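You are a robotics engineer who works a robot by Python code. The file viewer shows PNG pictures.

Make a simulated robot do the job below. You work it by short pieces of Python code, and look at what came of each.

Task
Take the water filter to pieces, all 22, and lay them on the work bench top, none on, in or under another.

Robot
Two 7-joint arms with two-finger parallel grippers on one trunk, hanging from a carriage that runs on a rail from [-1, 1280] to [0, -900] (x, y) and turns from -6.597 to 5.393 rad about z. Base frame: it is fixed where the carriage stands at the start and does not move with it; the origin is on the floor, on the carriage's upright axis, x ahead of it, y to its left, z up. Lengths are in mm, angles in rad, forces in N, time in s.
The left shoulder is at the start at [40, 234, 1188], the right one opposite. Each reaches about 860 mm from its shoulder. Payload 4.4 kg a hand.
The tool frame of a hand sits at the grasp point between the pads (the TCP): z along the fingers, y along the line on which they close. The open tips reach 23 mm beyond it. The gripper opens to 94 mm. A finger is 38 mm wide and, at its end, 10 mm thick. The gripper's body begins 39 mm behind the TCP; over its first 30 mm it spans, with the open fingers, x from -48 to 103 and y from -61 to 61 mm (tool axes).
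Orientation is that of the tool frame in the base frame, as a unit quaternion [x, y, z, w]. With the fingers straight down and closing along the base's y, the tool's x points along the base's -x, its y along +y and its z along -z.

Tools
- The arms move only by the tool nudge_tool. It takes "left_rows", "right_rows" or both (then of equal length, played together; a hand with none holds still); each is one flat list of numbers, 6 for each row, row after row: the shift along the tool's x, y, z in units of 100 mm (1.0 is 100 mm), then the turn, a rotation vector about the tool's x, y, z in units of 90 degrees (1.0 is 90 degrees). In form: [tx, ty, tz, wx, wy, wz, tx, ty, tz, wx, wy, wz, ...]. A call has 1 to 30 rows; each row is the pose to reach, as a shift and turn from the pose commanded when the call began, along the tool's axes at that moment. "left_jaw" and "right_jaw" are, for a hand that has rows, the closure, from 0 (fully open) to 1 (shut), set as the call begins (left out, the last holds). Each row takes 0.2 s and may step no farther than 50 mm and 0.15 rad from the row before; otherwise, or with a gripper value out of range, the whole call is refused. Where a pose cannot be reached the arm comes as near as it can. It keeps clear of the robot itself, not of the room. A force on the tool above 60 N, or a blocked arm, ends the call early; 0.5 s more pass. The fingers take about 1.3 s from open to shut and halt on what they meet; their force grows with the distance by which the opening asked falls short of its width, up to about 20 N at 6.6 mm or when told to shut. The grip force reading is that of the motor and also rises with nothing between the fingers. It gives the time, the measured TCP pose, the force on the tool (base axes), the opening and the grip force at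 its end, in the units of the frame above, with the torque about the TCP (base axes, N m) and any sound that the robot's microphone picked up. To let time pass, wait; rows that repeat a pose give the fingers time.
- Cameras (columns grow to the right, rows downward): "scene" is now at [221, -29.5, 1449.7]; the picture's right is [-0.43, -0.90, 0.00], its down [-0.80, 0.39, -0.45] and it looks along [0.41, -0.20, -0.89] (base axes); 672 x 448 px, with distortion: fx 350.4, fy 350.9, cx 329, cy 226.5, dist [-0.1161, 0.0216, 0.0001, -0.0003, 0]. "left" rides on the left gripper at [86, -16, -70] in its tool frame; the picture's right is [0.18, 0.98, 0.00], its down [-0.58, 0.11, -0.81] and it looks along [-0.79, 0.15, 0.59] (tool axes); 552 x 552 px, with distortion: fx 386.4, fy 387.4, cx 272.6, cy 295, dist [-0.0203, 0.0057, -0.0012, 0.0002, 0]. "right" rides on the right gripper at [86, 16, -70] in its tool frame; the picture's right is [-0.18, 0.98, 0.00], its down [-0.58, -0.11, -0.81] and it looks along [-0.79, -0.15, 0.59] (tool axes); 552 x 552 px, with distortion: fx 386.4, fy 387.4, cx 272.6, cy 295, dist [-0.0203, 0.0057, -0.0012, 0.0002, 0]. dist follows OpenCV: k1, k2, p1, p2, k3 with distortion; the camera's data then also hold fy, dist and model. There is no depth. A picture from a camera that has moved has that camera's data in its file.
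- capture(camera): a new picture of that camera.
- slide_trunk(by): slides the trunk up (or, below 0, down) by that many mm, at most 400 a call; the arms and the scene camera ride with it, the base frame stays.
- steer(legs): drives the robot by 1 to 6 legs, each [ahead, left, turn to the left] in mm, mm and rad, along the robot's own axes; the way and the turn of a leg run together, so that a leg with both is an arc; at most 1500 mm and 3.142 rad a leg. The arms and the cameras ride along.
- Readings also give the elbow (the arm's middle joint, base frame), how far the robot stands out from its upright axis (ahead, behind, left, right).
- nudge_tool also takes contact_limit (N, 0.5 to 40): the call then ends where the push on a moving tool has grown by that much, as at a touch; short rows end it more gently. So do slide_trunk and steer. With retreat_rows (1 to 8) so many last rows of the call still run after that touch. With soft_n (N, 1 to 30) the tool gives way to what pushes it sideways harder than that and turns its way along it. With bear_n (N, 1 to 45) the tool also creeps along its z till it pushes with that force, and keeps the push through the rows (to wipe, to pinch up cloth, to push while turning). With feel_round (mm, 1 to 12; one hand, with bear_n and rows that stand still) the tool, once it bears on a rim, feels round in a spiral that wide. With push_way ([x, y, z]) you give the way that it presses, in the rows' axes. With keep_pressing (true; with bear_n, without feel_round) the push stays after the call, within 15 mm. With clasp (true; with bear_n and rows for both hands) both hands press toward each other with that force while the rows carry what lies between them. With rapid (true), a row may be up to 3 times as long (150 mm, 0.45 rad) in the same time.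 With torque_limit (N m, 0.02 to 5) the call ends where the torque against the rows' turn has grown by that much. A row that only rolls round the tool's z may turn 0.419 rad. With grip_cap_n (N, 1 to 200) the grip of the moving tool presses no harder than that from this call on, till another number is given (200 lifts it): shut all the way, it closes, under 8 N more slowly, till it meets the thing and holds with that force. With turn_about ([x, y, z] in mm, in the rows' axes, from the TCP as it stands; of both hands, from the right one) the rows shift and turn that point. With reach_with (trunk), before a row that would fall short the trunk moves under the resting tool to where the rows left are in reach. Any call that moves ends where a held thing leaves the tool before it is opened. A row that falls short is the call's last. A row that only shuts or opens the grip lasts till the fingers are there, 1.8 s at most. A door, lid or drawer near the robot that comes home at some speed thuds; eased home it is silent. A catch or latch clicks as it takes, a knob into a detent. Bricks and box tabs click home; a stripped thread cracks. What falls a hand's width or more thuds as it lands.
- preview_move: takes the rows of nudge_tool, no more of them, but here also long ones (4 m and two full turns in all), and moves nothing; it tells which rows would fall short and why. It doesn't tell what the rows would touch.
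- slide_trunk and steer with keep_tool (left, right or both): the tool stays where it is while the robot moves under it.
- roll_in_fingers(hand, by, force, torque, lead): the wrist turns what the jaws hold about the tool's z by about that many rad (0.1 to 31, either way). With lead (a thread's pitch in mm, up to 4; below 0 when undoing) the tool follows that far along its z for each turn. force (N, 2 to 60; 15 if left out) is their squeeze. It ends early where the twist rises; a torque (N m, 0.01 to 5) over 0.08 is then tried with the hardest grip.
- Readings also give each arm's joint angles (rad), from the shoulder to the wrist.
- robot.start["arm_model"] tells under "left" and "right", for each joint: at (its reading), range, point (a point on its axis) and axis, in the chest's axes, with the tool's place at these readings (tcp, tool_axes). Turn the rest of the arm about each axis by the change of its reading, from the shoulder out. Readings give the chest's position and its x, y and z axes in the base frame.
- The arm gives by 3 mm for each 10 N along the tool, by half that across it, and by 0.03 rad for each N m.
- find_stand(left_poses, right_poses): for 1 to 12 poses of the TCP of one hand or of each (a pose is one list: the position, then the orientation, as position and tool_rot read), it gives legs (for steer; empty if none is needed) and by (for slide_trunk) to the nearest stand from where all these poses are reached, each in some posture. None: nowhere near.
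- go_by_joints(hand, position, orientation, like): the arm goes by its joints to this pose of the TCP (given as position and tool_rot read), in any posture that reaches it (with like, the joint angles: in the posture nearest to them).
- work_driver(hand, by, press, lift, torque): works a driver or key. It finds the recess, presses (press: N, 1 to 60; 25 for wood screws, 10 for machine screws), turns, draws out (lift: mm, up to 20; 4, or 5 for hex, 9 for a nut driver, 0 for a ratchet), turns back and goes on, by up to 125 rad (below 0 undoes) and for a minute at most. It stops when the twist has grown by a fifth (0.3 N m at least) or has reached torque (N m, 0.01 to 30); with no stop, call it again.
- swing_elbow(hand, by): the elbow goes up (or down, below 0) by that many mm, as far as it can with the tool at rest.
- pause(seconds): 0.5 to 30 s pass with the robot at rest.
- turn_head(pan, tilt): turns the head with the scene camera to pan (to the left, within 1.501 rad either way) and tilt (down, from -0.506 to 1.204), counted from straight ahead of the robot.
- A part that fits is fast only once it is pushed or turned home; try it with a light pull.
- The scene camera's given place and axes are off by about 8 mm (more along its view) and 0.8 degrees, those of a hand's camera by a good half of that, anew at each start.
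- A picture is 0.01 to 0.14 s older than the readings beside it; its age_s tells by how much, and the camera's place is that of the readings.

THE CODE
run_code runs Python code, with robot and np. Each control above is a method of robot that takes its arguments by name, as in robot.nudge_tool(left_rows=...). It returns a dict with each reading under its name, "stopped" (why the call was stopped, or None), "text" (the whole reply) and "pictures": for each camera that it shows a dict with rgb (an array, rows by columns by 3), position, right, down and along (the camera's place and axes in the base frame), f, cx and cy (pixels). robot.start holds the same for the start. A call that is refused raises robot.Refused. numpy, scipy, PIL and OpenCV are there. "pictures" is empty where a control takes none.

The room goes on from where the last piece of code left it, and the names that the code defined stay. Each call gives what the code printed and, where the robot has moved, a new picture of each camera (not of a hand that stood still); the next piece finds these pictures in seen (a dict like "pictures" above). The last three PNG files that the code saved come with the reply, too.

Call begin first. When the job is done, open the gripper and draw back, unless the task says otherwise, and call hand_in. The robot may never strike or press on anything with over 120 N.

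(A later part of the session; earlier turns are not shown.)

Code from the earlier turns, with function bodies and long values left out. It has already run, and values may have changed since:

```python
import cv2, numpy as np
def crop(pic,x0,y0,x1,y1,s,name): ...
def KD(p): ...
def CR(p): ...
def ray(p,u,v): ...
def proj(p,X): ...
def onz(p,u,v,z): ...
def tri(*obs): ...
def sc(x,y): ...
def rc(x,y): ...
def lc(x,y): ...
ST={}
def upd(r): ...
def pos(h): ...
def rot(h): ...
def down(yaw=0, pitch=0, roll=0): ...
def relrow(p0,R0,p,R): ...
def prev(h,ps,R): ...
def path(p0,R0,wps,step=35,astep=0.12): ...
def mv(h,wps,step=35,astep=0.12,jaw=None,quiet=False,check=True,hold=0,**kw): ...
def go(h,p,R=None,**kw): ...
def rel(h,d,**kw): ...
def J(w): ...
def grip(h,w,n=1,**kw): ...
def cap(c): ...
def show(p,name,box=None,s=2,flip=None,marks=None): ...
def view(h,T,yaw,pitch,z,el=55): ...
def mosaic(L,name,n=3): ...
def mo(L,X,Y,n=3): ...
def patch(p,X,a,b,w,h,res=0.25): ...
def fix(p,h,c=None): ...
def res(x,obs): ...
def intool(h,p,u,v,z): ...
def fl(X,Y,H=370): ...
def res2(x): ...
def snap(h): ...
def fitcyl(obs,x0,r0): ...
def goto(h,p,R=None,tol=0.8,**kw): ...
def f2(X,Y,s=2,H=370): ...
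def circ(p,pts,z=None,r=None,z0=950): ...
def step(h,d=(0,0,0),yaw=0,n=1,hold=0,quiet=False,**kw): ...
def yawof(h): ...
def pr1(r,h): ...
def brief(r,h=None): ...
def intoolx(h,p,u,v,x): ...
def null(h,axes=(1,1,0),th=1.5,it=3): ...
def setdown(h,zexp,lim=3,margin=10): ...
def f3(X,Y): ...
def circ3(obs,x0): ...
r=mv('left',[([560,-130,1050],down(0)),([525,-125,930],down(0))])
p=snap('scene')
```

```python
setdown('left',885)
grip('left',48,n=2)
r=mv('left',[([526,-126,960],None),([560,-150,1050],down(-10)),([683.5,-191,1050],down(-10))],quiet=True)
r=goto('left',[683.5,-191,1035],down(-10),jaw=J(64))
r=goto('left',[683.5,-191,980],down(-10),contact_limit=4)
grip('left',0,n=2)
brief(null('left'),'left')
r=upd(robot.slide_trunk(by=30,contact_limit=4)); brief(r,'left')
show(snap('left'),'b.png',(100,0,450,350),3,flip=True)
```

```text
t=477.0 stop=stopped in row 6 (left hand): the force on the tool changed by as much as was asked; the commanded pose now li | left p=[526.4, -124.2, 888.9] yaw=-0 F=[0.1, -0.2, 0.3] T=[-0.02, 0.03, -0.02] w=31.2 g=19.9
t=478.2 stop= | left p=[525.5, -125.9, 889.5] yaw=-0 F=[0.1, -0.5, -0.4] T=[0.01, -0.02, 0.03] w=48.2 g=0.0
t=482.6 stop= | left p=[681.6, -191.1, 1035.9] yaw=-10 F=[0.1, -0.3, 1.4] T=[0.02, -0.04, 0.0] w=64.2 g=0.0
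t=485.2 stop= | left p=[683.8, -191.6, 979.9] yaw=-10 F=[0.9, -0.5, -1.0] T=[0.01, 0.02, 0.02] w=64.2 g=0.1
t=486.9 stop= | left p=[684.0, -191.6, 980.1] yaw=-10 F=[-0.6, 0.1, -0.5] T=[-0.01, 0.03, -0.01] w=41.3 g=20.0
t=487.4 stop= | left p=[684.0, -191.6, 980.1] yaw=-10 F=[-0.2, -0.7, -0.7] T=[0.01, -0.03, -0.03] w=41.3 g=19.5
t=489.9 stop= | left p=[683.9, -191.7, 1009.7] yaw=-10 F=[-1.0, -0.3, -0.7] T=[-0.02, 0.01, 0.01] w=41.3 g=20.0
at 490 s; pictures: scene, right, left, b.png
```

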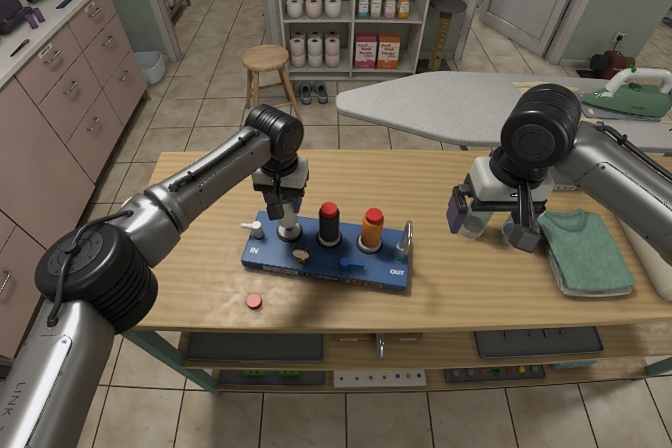

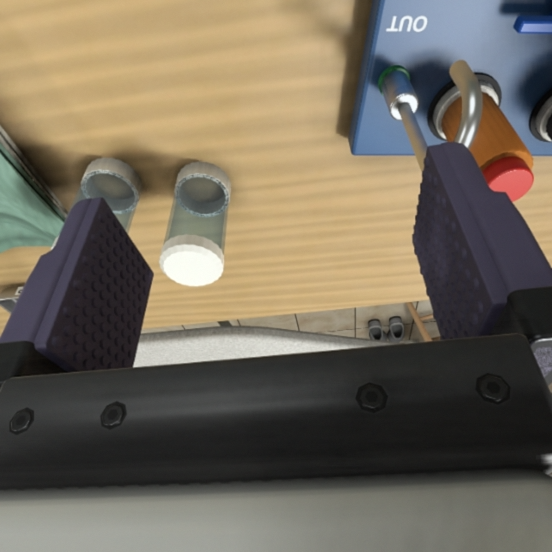

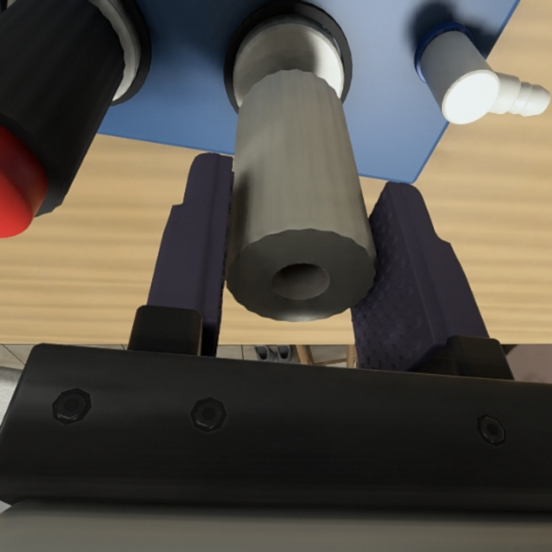

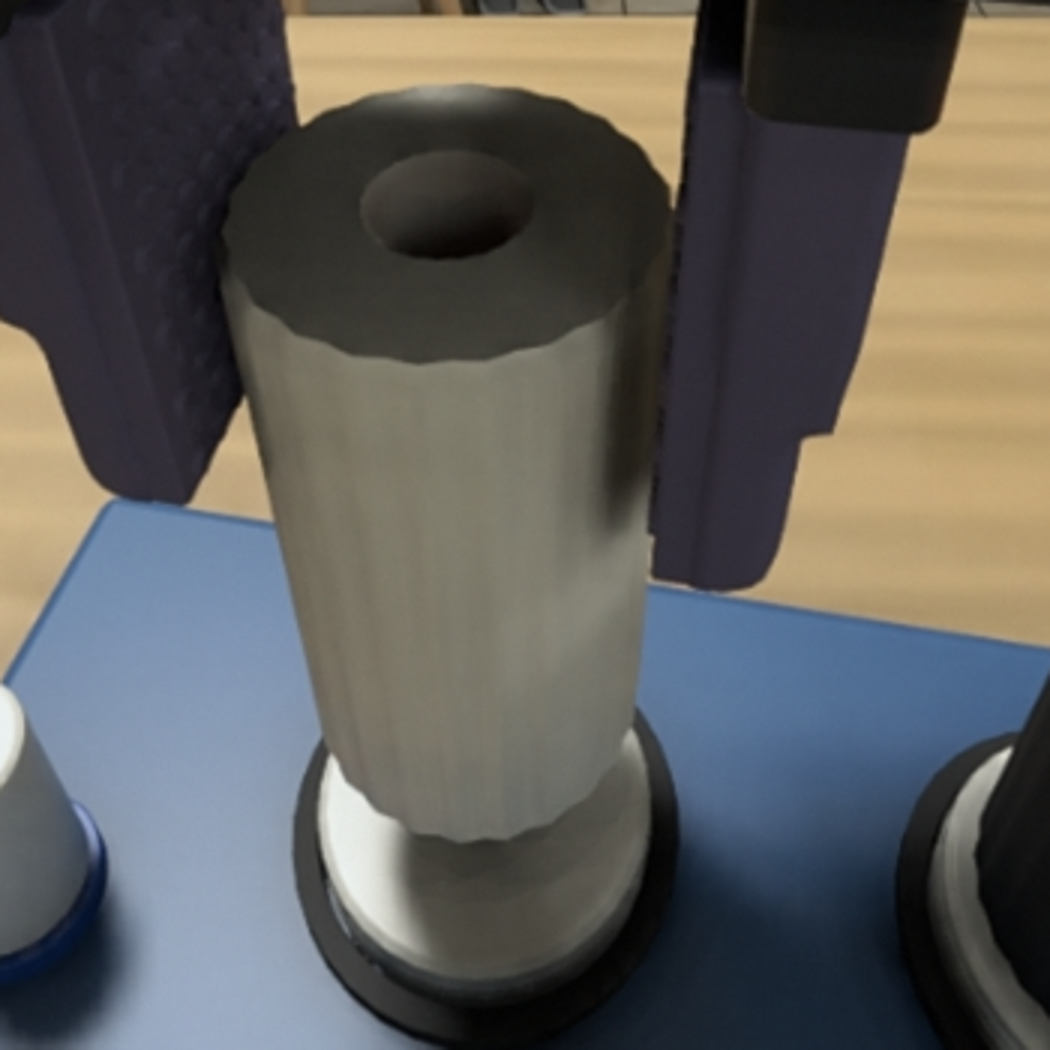

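```python
r=upd(robot.slide_trunk(by=80,contact_limit=3)); brief(r,'left')
assert not r['stopped']
show(snap('left'),'b.png',(100,0,450,350),2,flip=True)
r=mv('left',[([690,-80,1092],down(0)),([700,45,1090],down(0))],step=25)
r=upd(robot.slide_trunk(by=-125)); brief(r,'left')
print(ST['left_elbow'],ST['left_joint angles'],ST['chest position'])
```

```text
t=495.7 stop= | left p=[683.8, -192.1, 1089.9] yaw=-10 F=[-0.9, -0.3, 0.1] T=[-0.02, 0.01, 0.01] w=41.3 g=19.7
t=498.4 stop= | left p=[700.2, 47.5, 1090.3] yaw=-0 F=[0.8, -0.2, -1.4] T=[0.02, 0.0, 0.03] w=41.3 g=19.9
t=500.4 stop= | left p=[700.4, 45.7, 966.6] yaw=-0 F=[0.3, -0.8, -0.7] T=[-0.02, 0.01, -0.01] w=41.3 g=19.5
[377.5, 95.6, 1158.6] [1.393, 0.478, -1.429, 0.744, 1.422, -1.497, 0.25] [0.8, -283.8, 1215.3]
at 500 s; pictures: scene, right, left, b.png
```

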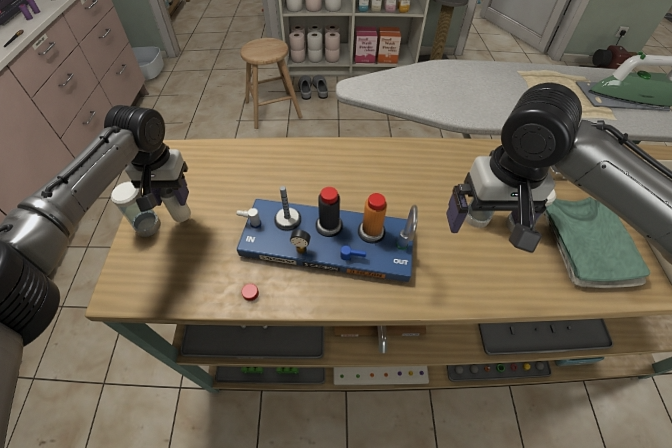

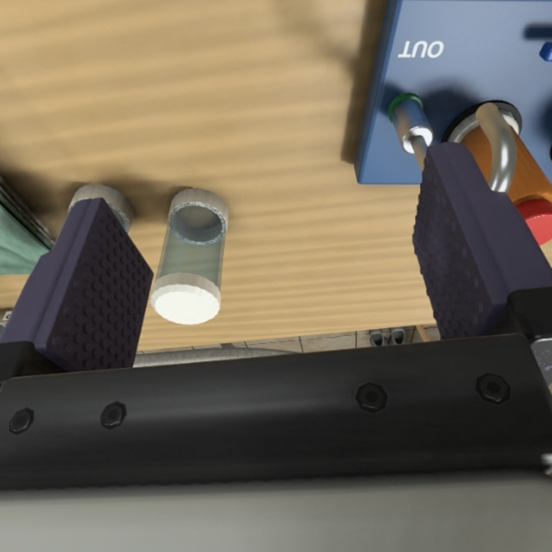

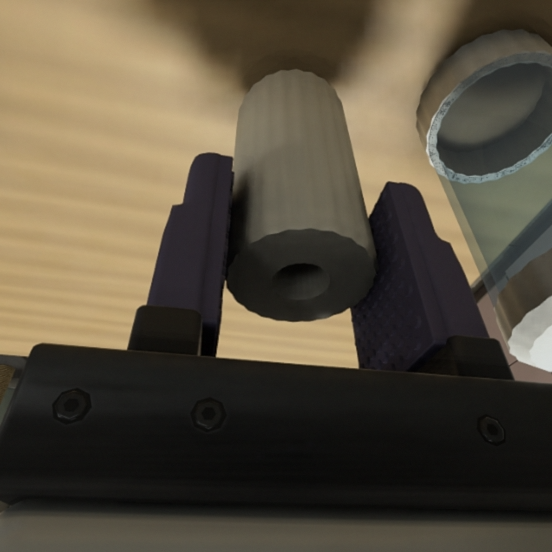

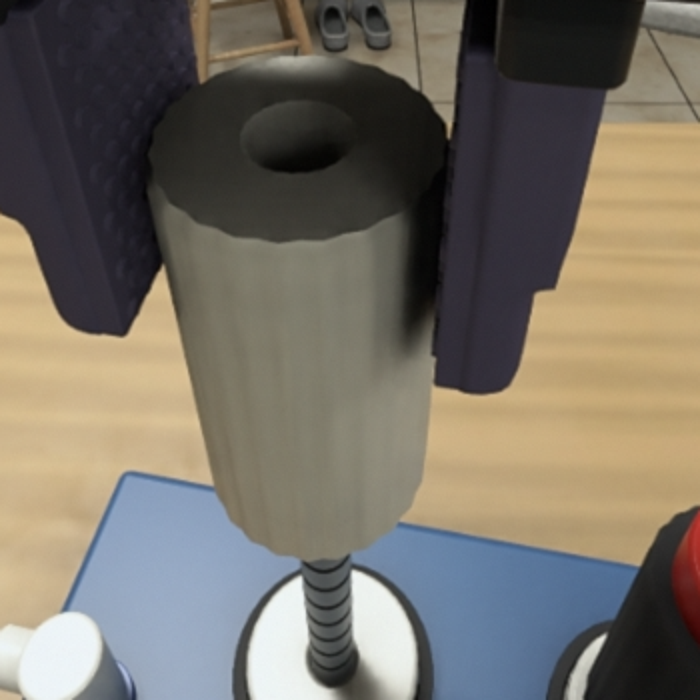

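```python
r=goto('left',[715,33,958],down(0))
setdown('left',938)
grip('left',58,n=2)
r=mv('left',[([712,33,1040],None),([640,-100,1060],down(-10)),([668.5,-280,1055],down(-10))],step=30)
r=goto('left',[668.5,-280,1045],down(-10),jaw=J(55))
def ring(c,r,z,n=20): return [[c[0]+r*np.cos(a),c[1]+r*np.sin(a),z] for a in np.linspace(0,2*np.pi,n,endpoint=False)]
show(snap('left'),'b.png',(100,0,450,350),2,flip=True,marks=ring([668.5,-280],15.6,997))
```

```text
t=502.3 stop= | left p=[715.6, 33.3, 956.4] yaw=-0 F=[-0.3, 0.3, -0.4] T=[0.04, -0.02, -0.02] w=41.3 g=20.2
t=505.2 stop=stopped in row 9 (left hand): the force on the tool changed by as much as was asked; the commanded pose now li | left p=[714.4, 34.3, 939.3] yaw=-0 F=[0.1, -0.2, -1.1] T=[0.06, -0.03, -0.02] w=41.3 g=19.6
t=506.3 stop= | left p=[714.4, 34.3, 939.3] yaw=-0 F=[0.2, 0.0, -0.3] T=[-0.01, 0.0, 0.03] w=58.2 g=0.0
t=510.2 stop= | left p=[667.5, -280.2, 1053.3] yaw=-10 F=[-0.2, 0.0, 0.0] T=[-0.01, 0.02, -0.03] w=58.2 g=0.1
t=511.9 stop= | left p=[668.0, -279.6, 1043.8] yaw=-9 F=[-0.2, -0.8, 0.3] T=[0.02, 0.0, 0.01] w=55.6 g=0.0
at 512 s; pictures: scene, left, b.png
```

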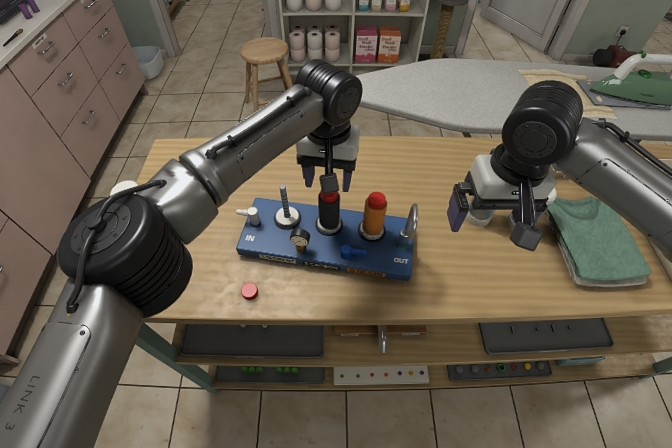

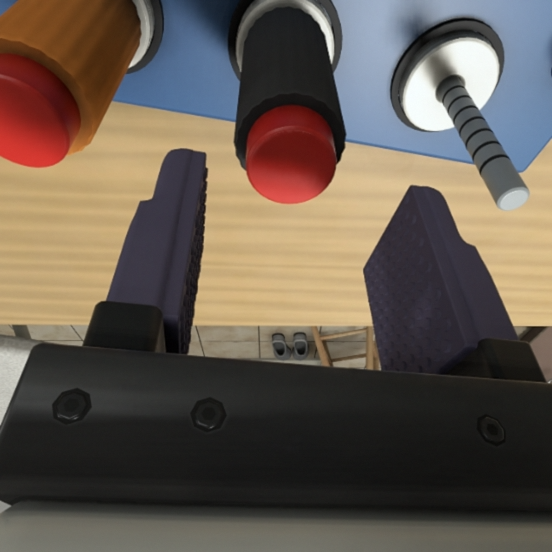

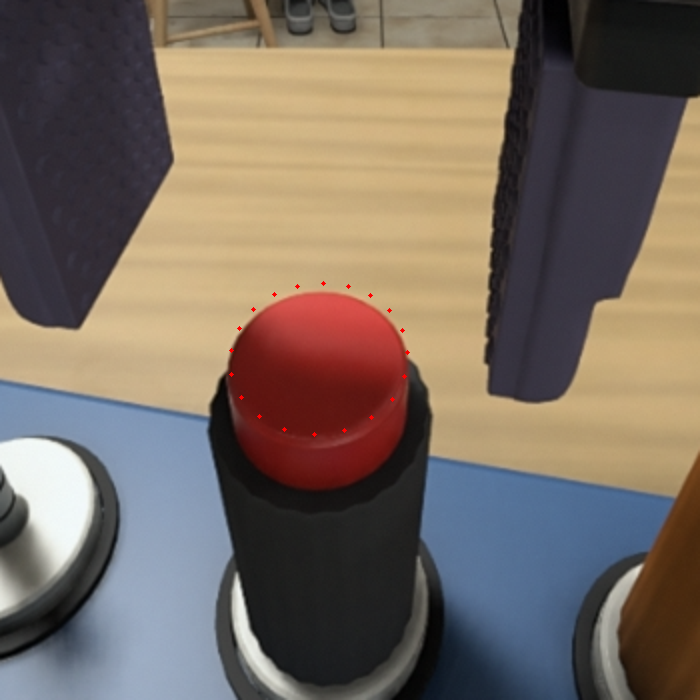

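```python
r=goto('left',[668,-280,1010],down(-10),contact_limit=4)
grip('left',0,n=2)
assert 29<ST['left_width']<34
r=go('left',pos('left')+[0,0,35],None,step=5,contact_limit=4)
assert not r['stopped']
r=mv('left',[([530,-200,1045],down(0)),([522,-195,905],down(0))])
setdown('left',888)
grip('left',48,n=2)
r=mv('left',[([522,-195,1000],None),([540,-20,1100],down(0))],quiet=True)
r=mv('right',[([620,-400,1100],down(-10)),([653,-368.5,1075],down(-10))],jaw=J(55),quiet=True)
r=goto('right',[652.5,-368.5,1045],down(-10))
show(snap('right'),'b.png',(100,0,450,350),2,flip=True,marks=ring([652.5,-368.5],15.6,997))
```

```text
t=514.9 stop= | left p=[669.1, -280.9, 1010.5] yaw=-10 F=[0.9, -0.4, 0.2] T=[0.03, -0.02, -0.01] w=55.6 g=0.1
t=516.1 stop= | left p=[668.9, -281.1, 1010.5] yaw=-10 F=[-0.4, 0.3, -0.5] T=[-0.01, -0.02, 0.03] w=31.1 g=19.9
t=517.9 stop= | left p=[670.4, -281.1, 1045.2] yaw=-10 F=[0.4, -0.7, -0.8] T=[0.01, 0.0, -0.01] w=31.1 g=20.1
t=520.4 stop= | left p=[520.8, -195.4, 904.0] yaw=-0 F=[-0.2, 0.4, -0.5] T=[-0.01, -0.04, 0.0] w=31.1 g=19.8
t=523.0 stop=stopped in row 7 (left hand): the force on the tool changed by as much as was asked; the commanded pose now li | left p=[522.8, -194.5, 888.8] yaw=-0 F=[-0.6, -0.2, -0.2] T=[-0.01, 0.01, 0.02] w=31.1 g=19.9
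t=524.0 stop= | left p=[522.8, -194.5, 888.8] yaw=-0 F=[0.9, -0.3, 0.3] T=[-0.04, -0.03, 0.0] w=48.1 g=0.1
t=529.9 stop= | right p=[654.4, -369.0, 1045.5] yaw=-10 F=[0.0, 0.1, -0.2] T=[0.01, 0.03, 0.01] w=54.6 g=0.1
at 530 s; pictures: scene, right, left, b.png
```

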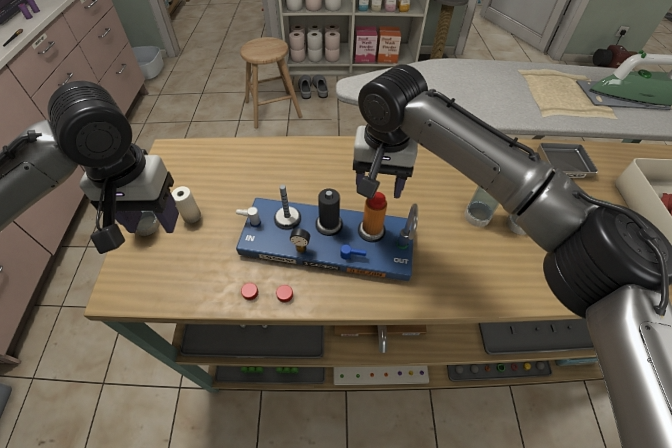

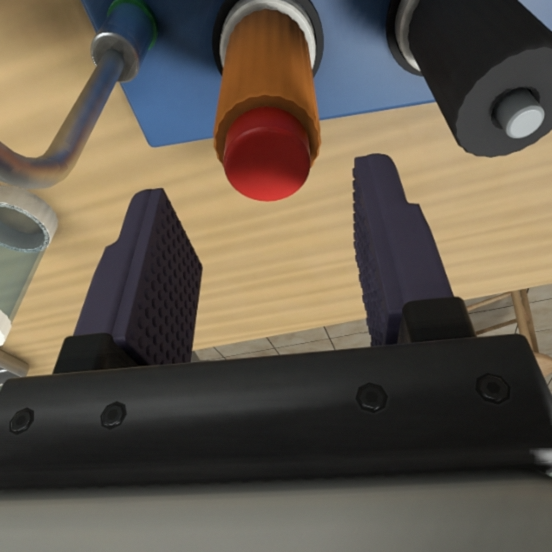

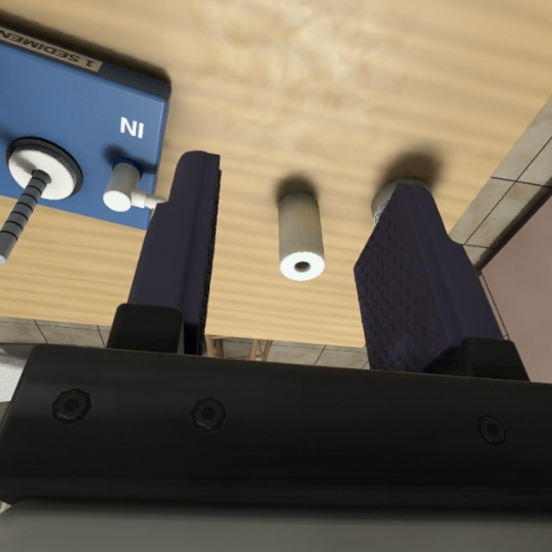

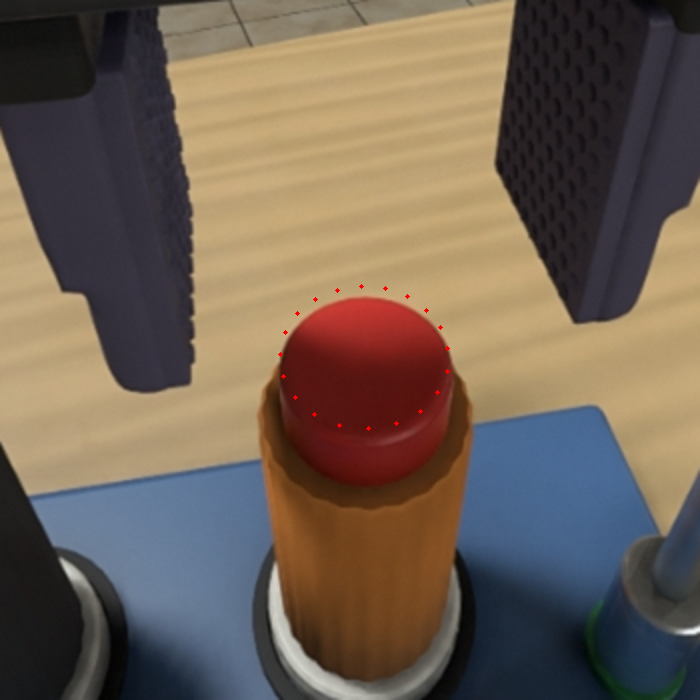

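```python
r=goto('right',[651.5,-368.8,1010],down(-10),contact_limit=4)
grip('right',0,n=2)
assert 29<ST['right_width']<34
r=go('right',pos('right')+[0,0,60],None,step=5,contact_limit=4)
assert not r['stopped']
r=mv('right',[([520,-270,1065],down(0)),([518,-265,905],down(0))])
setdown('right',888)
grip('right',48,n=2)
r=mv('right',[([518,-265,1080],None),([640,-360,1085],down(-100))],quiet=True)
r=goto('right',[652,-368.8,1050],down(-100),jaw=J(62))
show(snap('right'),'b.png',(0,0,552,370),2,flip=True,marks=ring([652,-368.8],20.5,982))
```

```text
t=532.4 stop= | right p=[651.6, -368.2, 1009.5] yaw=-10 F=[0.6, -0.3, -0.5] T=[0.01, 0.02, 0.0] w=54.6 g=0.0
t=533.6 stop= | right p=[651.5, -368.4, 1009.4] yaw=-10 F=[-0.9, -0.2, 0.1] T=[-0.01, 0.03, 0.0] w=31.2 g=19.4
t=536.5 stop= | right p=[650.2, -368.9, 1072.6] yaw=-10 F=[0.6, 0.7, 0.0] T=[0.02, 0.0, 0.01] w=31.2 g=19.9
t=539.0 stop= | right p=[518.4, -264.1, 904.4] yaw=-0 F=[0.8, 0.2, 0.4] T=[0.01, 0.01, 0.04] w=31.2 g=20.0
t=541.4 stop=stopped in row 7 (right hand): the force on the tool changed by as much as was asked; the commanded pose now l | right p=[517.2, -264.1, 889.4] yaw=-0 F=[-0.2, -0.7, -0.1] T=[-0.02, 0.01, -0.02] w=31.2 g=20.0
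t=542.4 stop= | right p=[517.1, -264.1, 889.4] yaw=-0 F=[-0.3, 0.5, 0.4] T=[0.0, 0.02, 0.0] w=48.4 g=0.0
t=549.0 stop= | right p=[652.9, -367.7, 1050.1] yaw=-100 F=[0.2, 0.7, 1.0] T=[-0.03, 0.0, -0.01] w=62.3 g=0.0
at 549 s; pictures: scene, right, b.png
```

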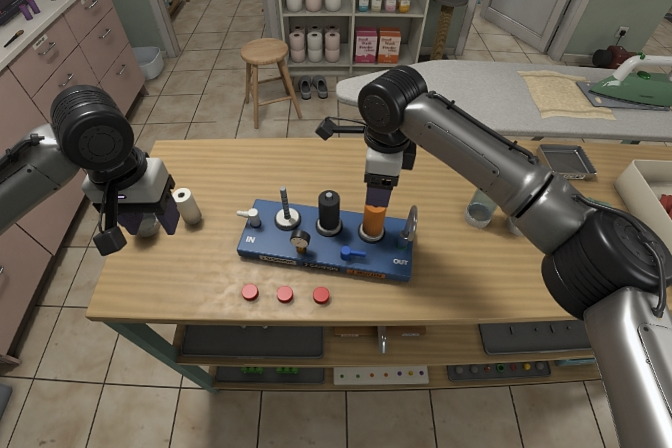

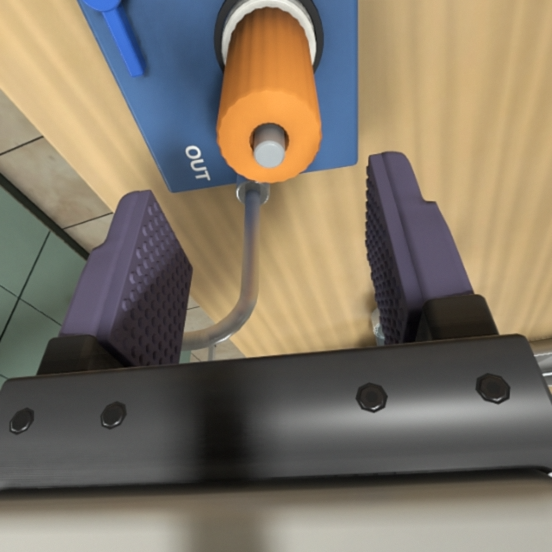

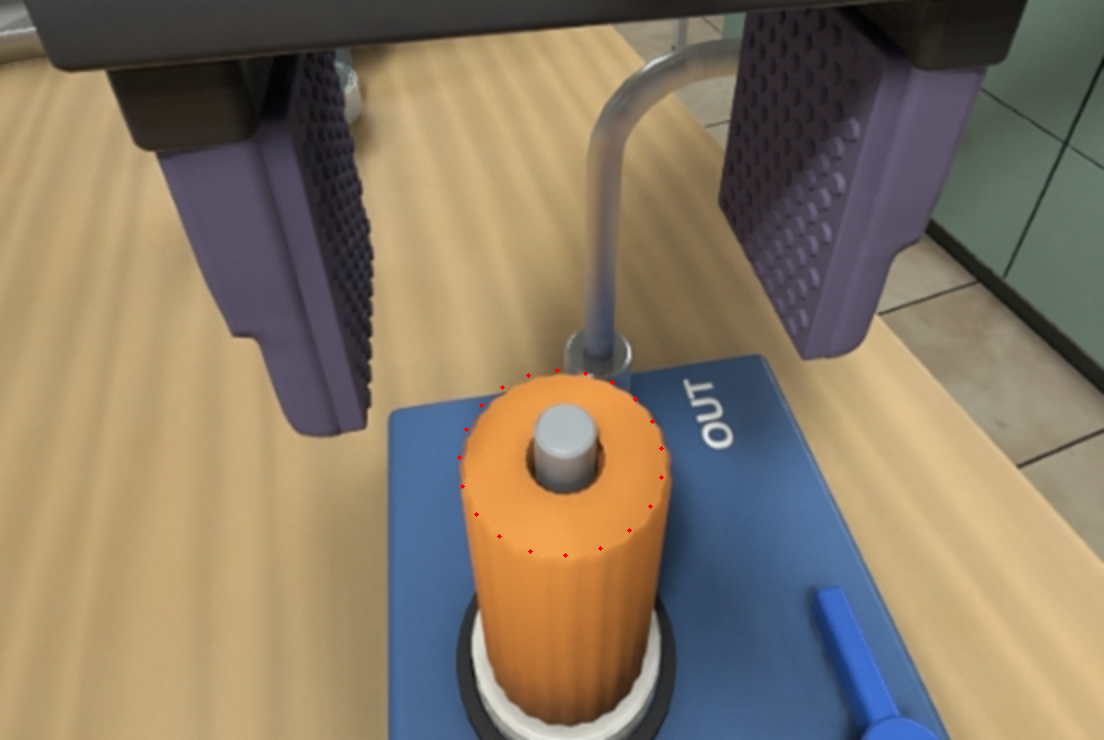

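```python
r=goto('right',[651.5,-368.8,984],down(-100),contact_limit=3)
assert not r['stopped']
grip('right',0,n=2)
assert 38<ST['right_width']<44
brief(null('right'),'right')
r=upd(robot.slide_trunk(by=155,contact_limit=3)); brief(r,'right')
assert not r['stopped']
r=mv('right',[([630,-520,1140],down(-40)),([600,-712,1140],down(0))],step=25)
r=upd(robot.slide_trunk(by=-155)); brief(r,'right')
show(snap('right'),'b.png',(0,0,552,370),2,flip=True,marks=ring([600,-712],20.5,860))
```

```text
t=553.5 stop= | right p=[650.9, -368.7, 984.5] yaw=-99 F=[-0.2, 0.1, 0.9] T=[0.01, 0.03, -0.01] w=62.3 g=0.0
t=554.9 stop= | right p=[651.0, -368.7, 984.4] yaw=-99 F=[0.2, 0.1, 0.6] T=[0.01, 0.02, -0.01] w=41.3 g=20.2
t=555.5 stop= | right p=[651.0, -368.7, 984.4] yaw=-99 F=[0.0, 0.5, 0.8] T=[0.0, 0.04, 0.05] w=41.3 g=19.9
t=565.6 stop= | right p=[651.4, -368.6, 1138.7] yaw=-99 F=[-0.4, 0.6, -1.5] T=[0.01, -0.01, 0.0] w=41.3 g=19.5
t=569.5 stop= | right p=[600.3, -713.3, 1141.5] yaw=-0 F=[-0.5, -0.2, -0.9] T=[-0.03, 0.04, -0.02] w=41.3 g=20.0
t=571.9 stop= | right p=[600.9, -712.8, 987.5] yaw=-0 F=[0.9, -0.3, -0.2] T=[0.0, 0.04, 0.0] w=41.3 g=20.2
at 572 s; pictures: scene, right, b.png
```

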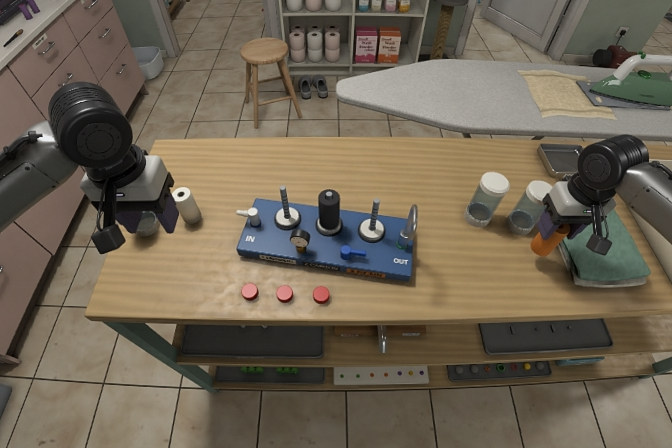

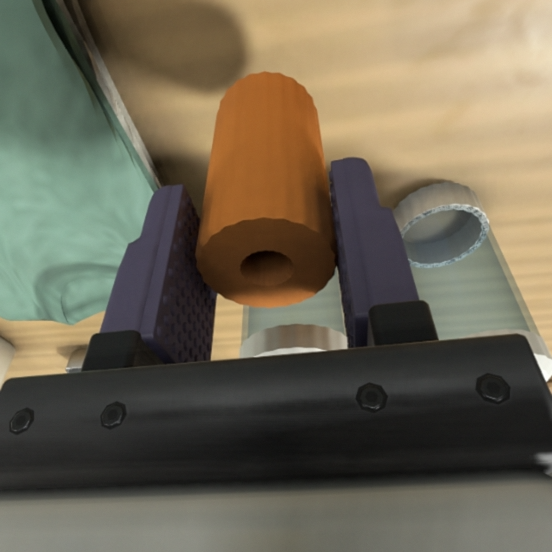

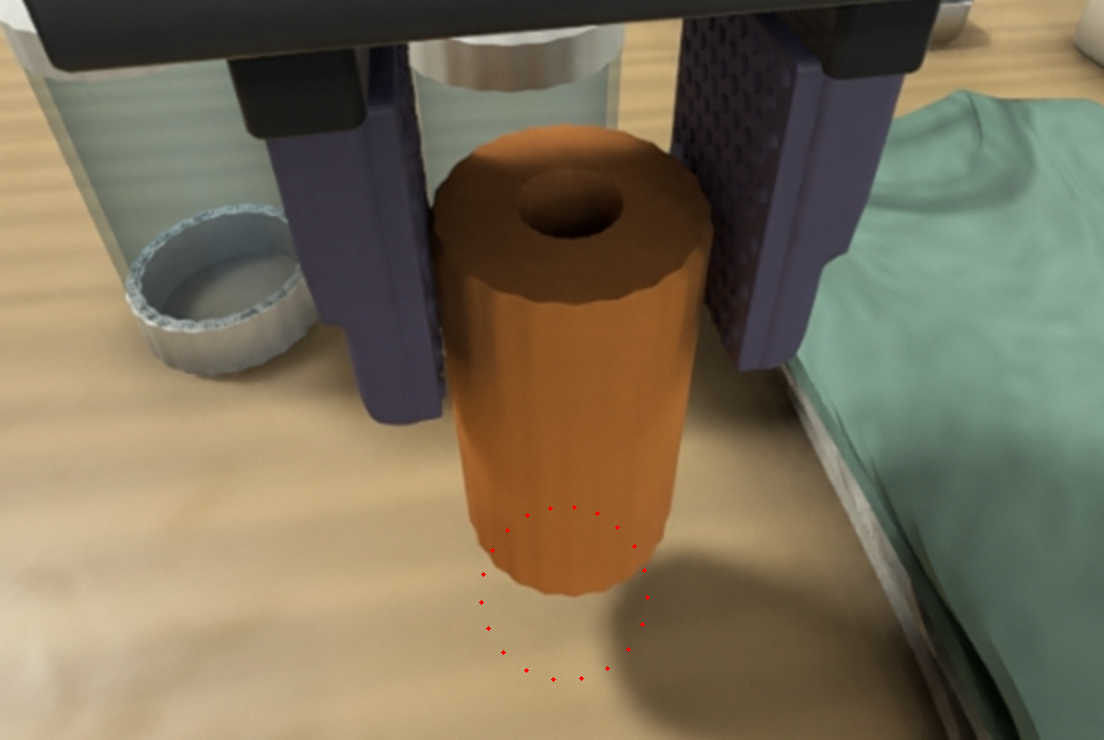

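```python
r=goto('right',[600,-718,960],down(0))
setdown('right',943)
grip('right',58,n=2)
r=mv('right',[([600,-718,1080],None),([620,-450,1090],down(0)),([668,-280.5,1070],down(-10))],step=30,quiet=True)
r=goto('right',[668.5,-280.5,1035],down(-10),jaw=J(62))
r=goto('right',[668.5,-280.5,984],down(-10),contact_limit=3)
assert not r['stopped']
grip('right',0,n=2)
assert 38<ST['right_width']<44
brief(null('right'),'right')
r=upd(robot.slide_trunk(by=155,contact_limit=3)); brief(r,'right')
assert not r['stopped']
r=mv('right',[([600,-480,1140],down(0)),([528,-718,1140],down(0))],step=25)
r=upd(robot.slide_trunk(by=-155)); brief(r,'right')
show(snap('right'),'b.png',(0,0,552,370),2,flip=True,marks=ring([528,-718],20.5,860))
```

```text
t=573.1 stop= | right p=[600.3, -717.8, 960.4] yaw=0 F=[-0.2, 1.1, -0.3] T=[0.01, -0.01, 0.01] w=41.3 g=19.8
t=575.8 stop=stopped in row 8 (right hand): the force on the tool changed by as much as was asked; the commanded pose now l | right p=[602.1, -717.9, 942.6] yaw=0 F=[-0.6, -0.5, -0.1] T=[-0.01, 0.03, 0.02] w=41.3 g=19.8
t=576.7 stop= | right p=[602.1, -717.9, 942.5] yaw=0 F=[0.0, -1.1, 0.2] T=[-0.03, -0.01, 0.02] w=58.2 g=0.0
t=583.8 stop= | right p=[668.0, -280.4, 1034.8] yaw=-10 F=[0.4, 0.6, 0.6] T=[-0.01, -0.02, 0.02] w=62.2 g=0.0
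t=587.5 stop= | right p=[669.6, -282.7, 983.9] yaw=-10 F=[-0.9, -0.4, -0.1] T=[0.0, -0.01, 0.0] w=62.2 g=0.2
t=589.0 stop= | right p=[669.4, -282.5, 983.4] yaw=-10 F=[0.5, -0.6, 0.6] T=[-0.02, 0.03, -0.02] w=41.5 g=19.8
t=589.5 stop= | right p=[669.4, -282.6, 983.5] yaw=-10 F=[-0.8, 1.2, 0.3] T=[0.0, 0.0, -0.03] w=41.5 g=19.8
t=599.8 stop= | right p=[670.8, -281.5, 1140.3] yaw=-10 F=[0.9, -0.6, -1.7] T=[-0.01, 0.0, 0.0] w=41.5 g=20.1
t=604.1 stop= | right p=[526.3, -718.6, 1140.8] yaw=-0 F=[0.4, 0.3, -0.5] T=[0.01, 0.0, -0.01] w=41.5 g=19.8
t=606.5 stop= | right p=[527.1, -717.1, 987.9] yaw=-0 F=[0.8, -0.7, -0.4] T=[0.01, -0.02, 0.03] w=41.5 g=20.3
at 606 s; pictures: scene, right, b.png
```

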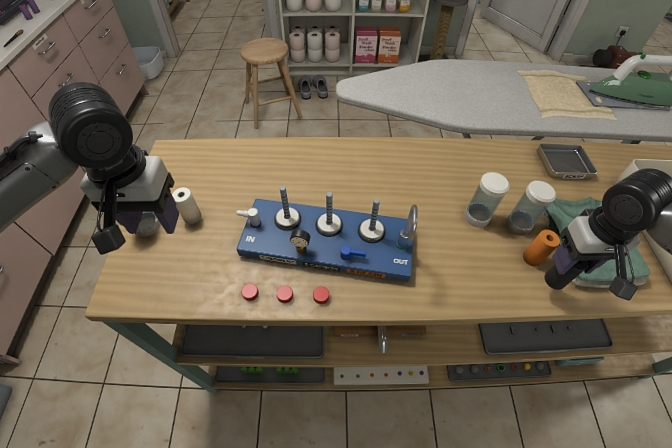

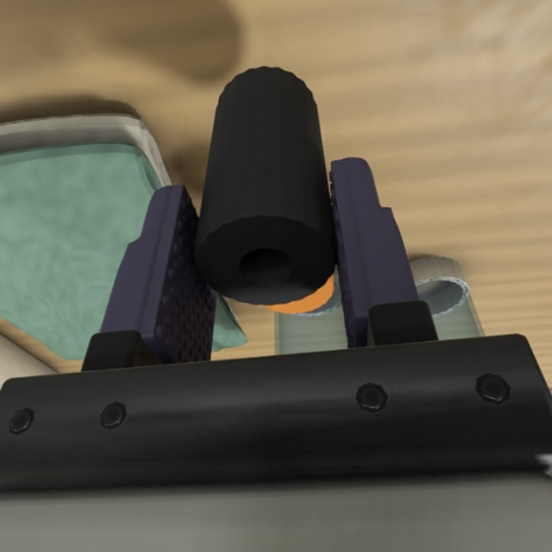

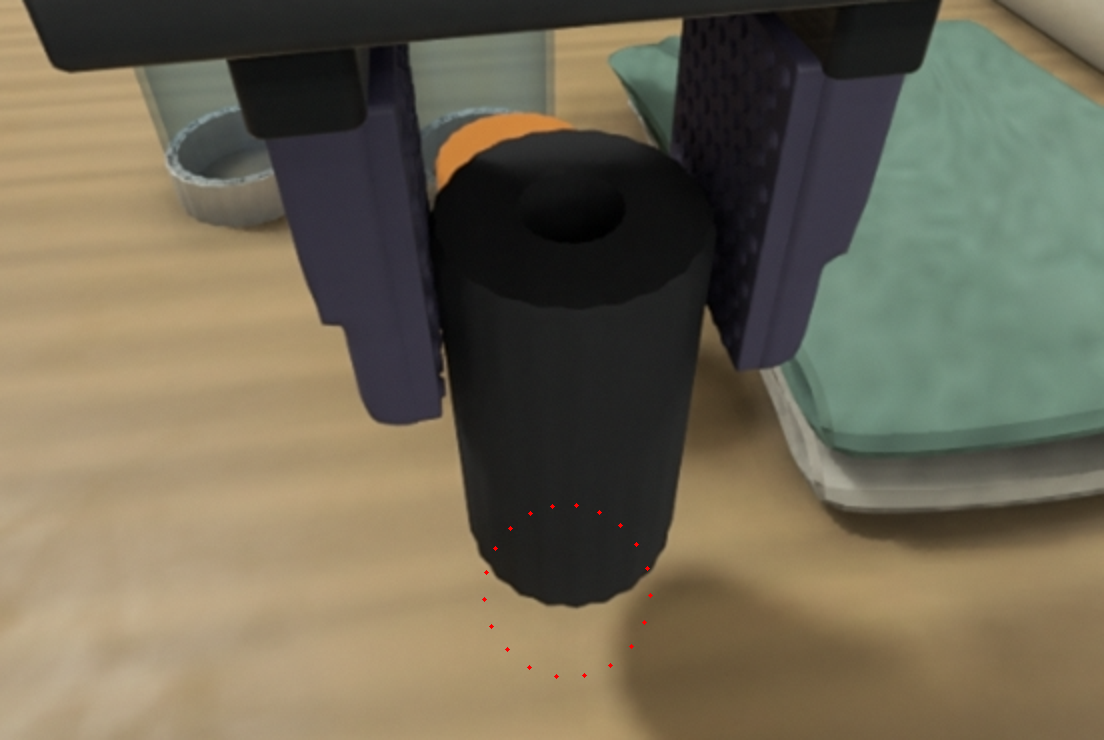

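```python
r=goto('right',[528,-718,958],down(0))
setdown('right',942)
grip('right',58,n=2)
r=mv('right',[([528,-718,1060],None),([500,-560,1100],down(0))],step=30,quiet=True)
def pv(h,wps):
    pts=path(pos(h),rot(h),wps,60,0.3); rows=[]
    for p,R in pts[:30]: rows+=relrow(pos(h),rot(h),p,R)
    print(len(pts),robot.preview_move(**{h+'_rows':[float(x) for x in rows]})['text'])
pv('left',[([600,-60,1080],down(100,0)),([630,-100,1020],down(120,-70)),([675,-176,978],down(120,-70)),([675,-176,1030],down(120,-70))])
pv('left',[([600,-60,1080],down(-45,30)),([630,-130,1020],down(-45,60)),([670,-176,978],down(-45,60)),([670,-176,1030],down(-45,60))])
pv('left',[([560,90,1000],down(90,15)),([560,90,890],down(90,15))])
pv('left',[([560,90,1000],down(0,15)),([560,90,890],down(0,15))])
pv('left',[([560,90,1000],down(0,-30)),([560,90,890],down(0,-30))])
pv('left',[([560,90,1000],down(90,-30)),([560,90,890],down(90,-30))])
```

```text
t=607.7 stop= | right p=[527.8, -718.1, 958.1] yaw=-0 F=[-0.5, -0.5, -0.8] T=[0.01, -0.01, 0.07] w=41.5 g=19.9
t=610.3 stop=stopped in row 8 (right hand): the force on the tool changed by as much as was asked; the commanded pose now l | right p=[527.8, -719.6, 941.5] yaw=-0 F=[-0.4, -0.3, -0.2] T=[0.01, 0.02, 0.02] w=41.5 g=20.1
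t=611.3 stop= | right p=[527.8, -719.6, 941.5] yaw=-0 F=[0.7, 0.4, -0.3] T=[0.02, -0.03, -0.04] w=58.3 g=0.1
14 every row is in reach
9 every row is in reach
8 every row is in reach
5 every row is in reach
5 every row is in reach
8 every row is in reach
at 614 s; pictures: scene, right
```

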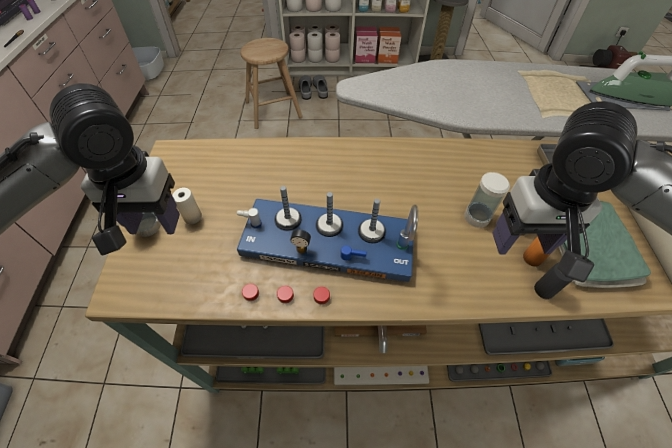

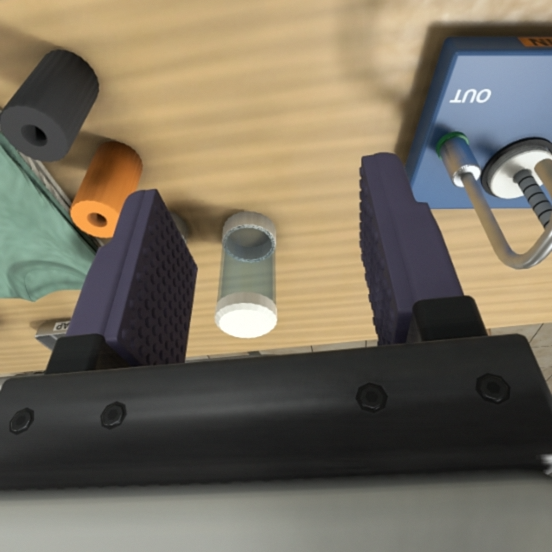

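```python
r=mv('left',[([640,-150,1080],down(-10)),([683.5,-191,1040],down(-10))],jaw=J(36),quiet=True)
r=goto('left',[683.5,-191,1040],down(-10))
p=snap('left'); show(p,'a.png',(100,0,450,350),3,flip=True,marks=ring([683.5,-191],5.5,992,10)+ring([683.5,-191],29,893)+ring([683.5,-191],24,901))
r=goto('left',[683.5,-191,995],down(-10),contact_limit=3)
grip('left',0,n=2)
brief(null('left'),'left')
for i in range(3):
    r=step('left',(0,0,1),n=1,hold=3,quiet=True); pr1(r,'left')
    if r['left_force'][2]<-6: break
```

```text
t=616.4 stop= | left p=[683.1, -191.1, 1040.6] yaw=-10 F=[0.3, -0.9, 0.0] T=[-0.02, -0.01, -0.02] w=36.0 g=0.1
t=619.6 stop= | left p=[685.9, -192.2, 993.6] yaw=-10 F=[0.3, 0.0, -1.4] T=[0.02, -0.02, 0.02] w=36.0 g=0.1
t=620.8 stop= | left p=[685.8, -192.1, 993.6] yaw=-10 F=[-0.1, -0.1, 0.6] T=[-0.03, 0.0, -0.05] w=11.0 g=20.0
t=621.4 stop= | left p=[685.8, -192.1, 993.6] yaw=-10 F=[1.0, -0.5, 0.2] T=[-0.02, 0.01, -0.02] w=11.0 g=19.8
left yaw -9.9 p [684.4, -191.3, 994.8] F [-0.3, 0.0, 0.6] Tz -0.01 w 11.0  
left yaw -9.9 p [684.5, -192.0, 997.7] F [-0.3, -0.4, 0.0] Tz -0.02 w 11.0  
left yaw -9.9 p [684.1, -191.6, 997.8] F [-0.2, 0.0, -0.1] Tz 0.01 w 11.0
at 624 s; pictures: scene, left, a.png
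```

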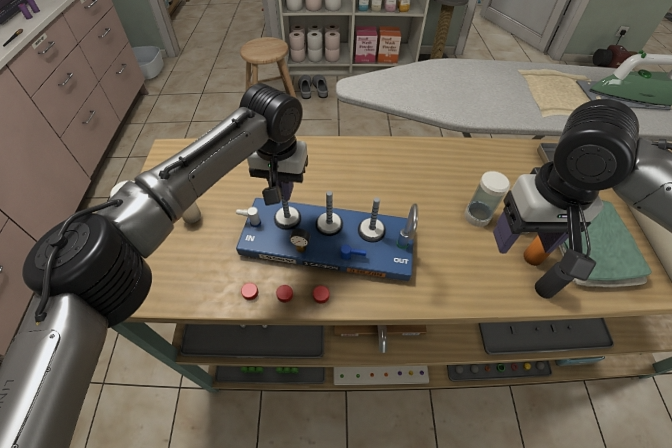

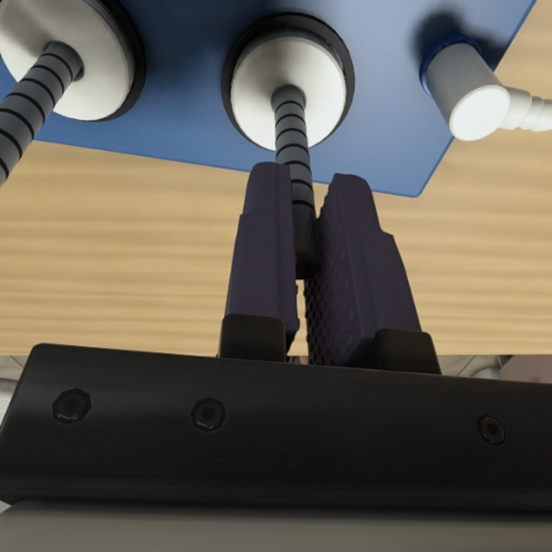

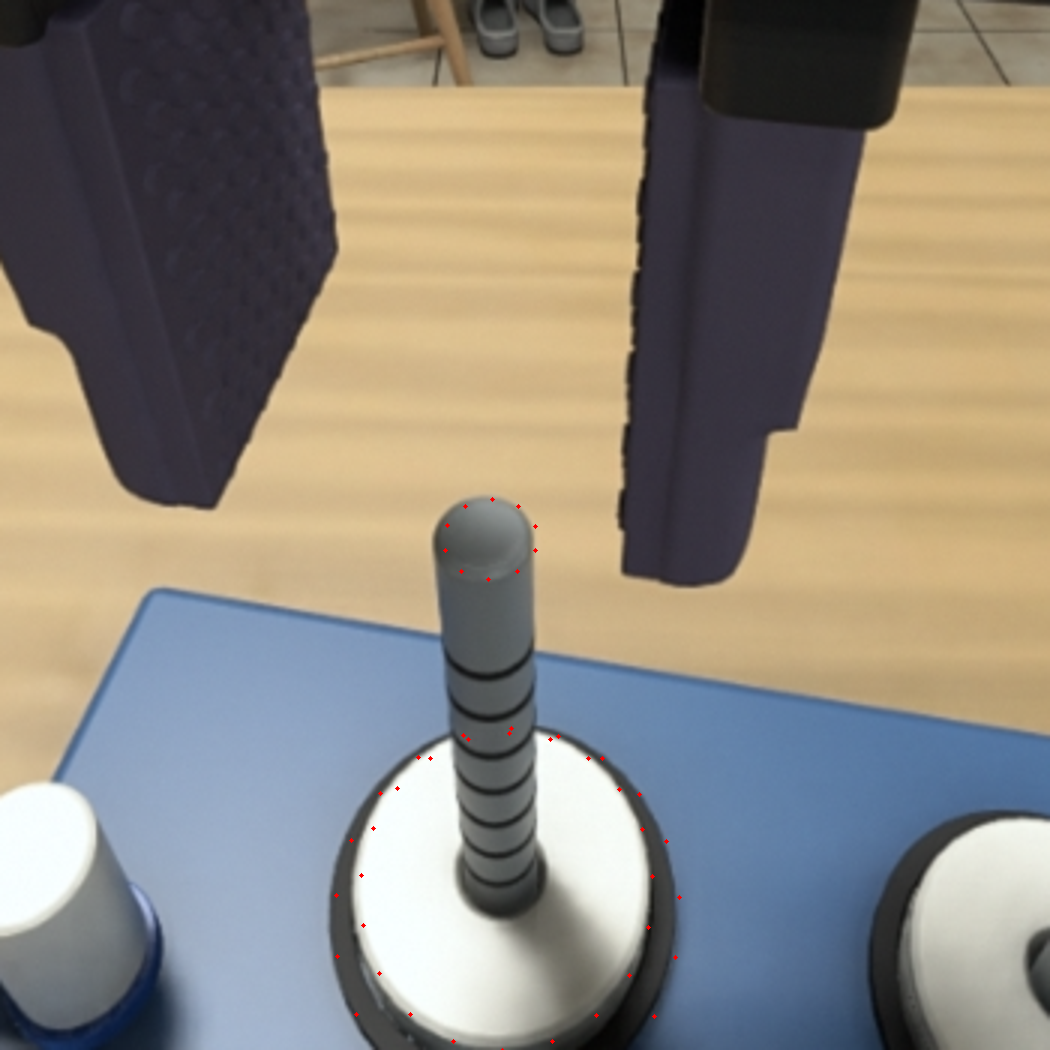

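```python
r=step('left',(0,0,-6),n=4,contact_limit=2)
grip('left',36,n=2)
r=mv('left',[([684,-191,1060],None),([620,-90,1090],down(60,0))],quiet=True)
r=mv('left',[([620,-90,1080],down(120,0)),([630,-100,1040],down(120,-75))],quiet=True)
C1=np.array([683.5,-190.5]);C2=np.array([668.3,-280]);C3=np.array([652,-368.5])
def az(a): return np.array([np.cos(np.radians(a)),np.sin(np.radians(a))])
r=goto('left',[*(C1-60*az(-60)),990],down(120,-75))
p=snap('left'); show(p,'a.png',(0,0,552,370),2,marks=ring(C1,5.5,992,10)+ring(C1,29,893))
print(ST['left_elbow'],ST['left_joint angles'],ST['chest position'])
```

```text
t=625.6 stop=stopped in row 4 (left hand): the force on the tool changed by as much as was asked; the commanded pose now li | left p=[684.3, -191.7, 994.6] yaw=-10 F=[-0.1, 1.1, 0.3] T=[0.01, 0.0, 0.0] w=11.0 g=20.0
t=626.7 stop= | left p=[684.3, -191.6, 994.6] yaw=-10 F=[-1.9, 0.1, -0.3] T=[-0.01, -0.03, -0.01] w=36.0 g=0.1
t=636.7 stop= | left p=[653.9, -137.8, 991.3] yaw=120 F=[-0.3, 0.4, -0.4] T=[0.0, 0.0, 0.0] w=36.0 g=0.0
[281.5, 132.9, 991.9] [0.759, 0.553, -0.707, 1.438, 1.731, -0.707, 2.239] [-0.3, -284.1, 1212.9]
at 637 s; pictures: scene, left, a.png
```

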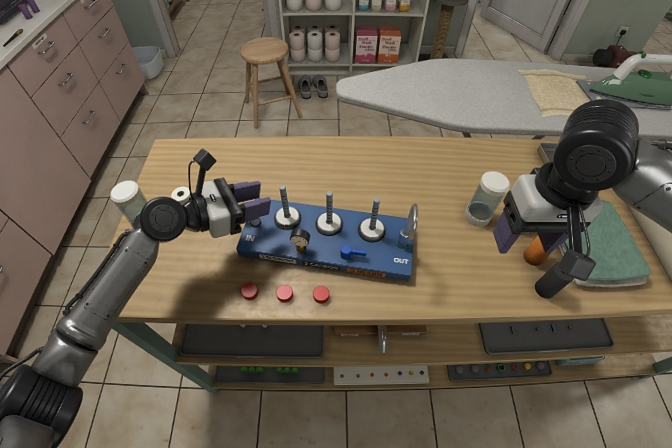

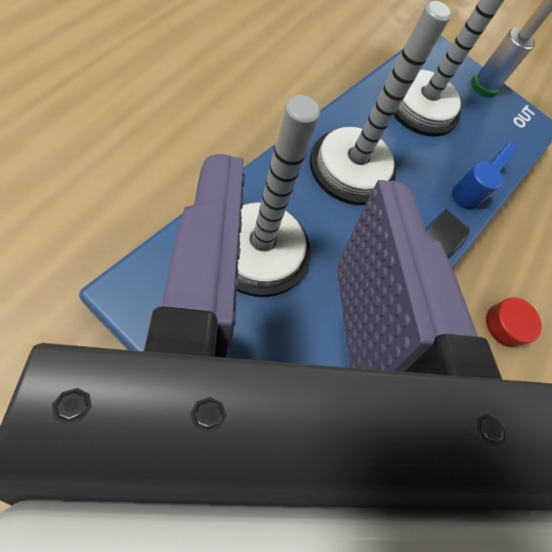

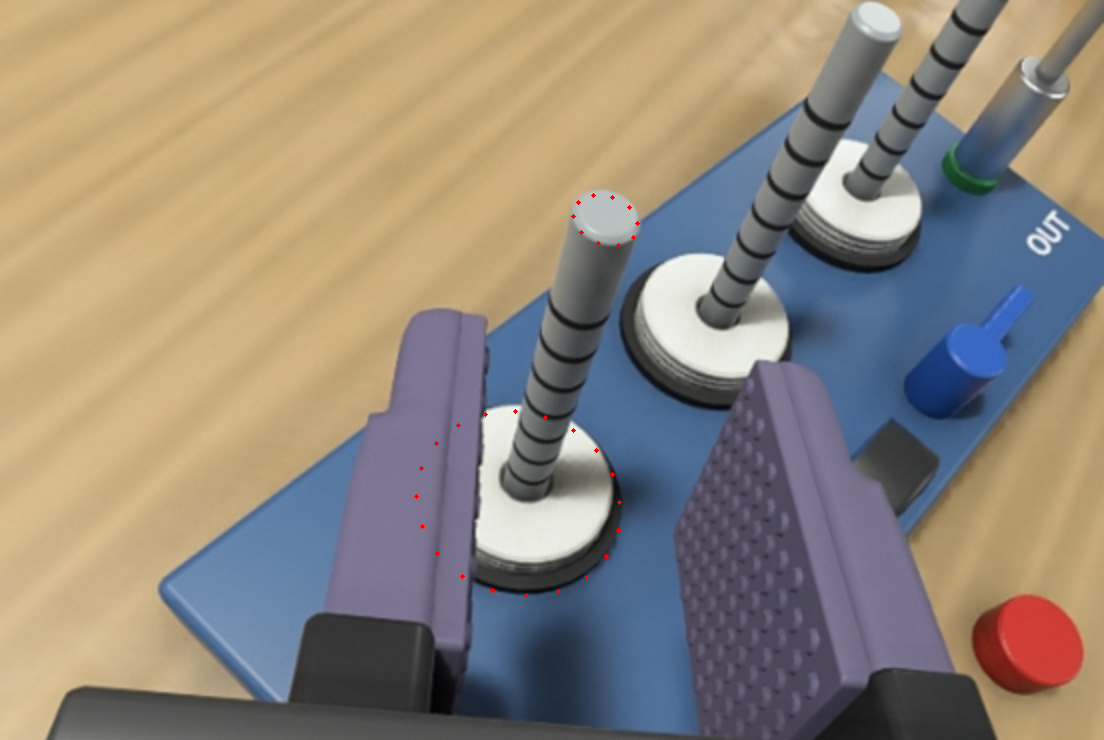

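```python
r=goto('left',[*(C1-20*az(-60)),981],down(120,-75),contact_limit=3)
assert not r['stopped']
grip('left',0,n=2)
assert 9<ST['left_width']<13
r=upd(robot.slide_trunk(by=50,contact_limit=3)); brief(r,'left')
p=snap('left'); show(p,'a.png',(100,0,450,350),3)
p=snap('scene'); show(p,'b.png',(180,120,420,300),4)
```

```text
t=640.0 stop= | left p=[673.8, -172.1, 979.0] yaw=122 F=[-0.9, -0.3, 0.1] T=[-0.03, 0.0, -0.02] w=36.0 g=0.0
t=641.1 stop= | left p=[672.6, -172.3, 979.1] yaw=122 F=[-0.6, 0.3, -0.4] T=[0.0, -0.03, -0.02] w=10.6 g=19.8
t=644.8 stop= | left p=[673.5, -171.1, 1030.1] yaw=122 F=[0.0, -0.7, 0.0] T=[-0.02, -0.02, -0.02] w=10.6 g=20.4
at 645 s; pictures: scene, right, left, a.png, b.png
```

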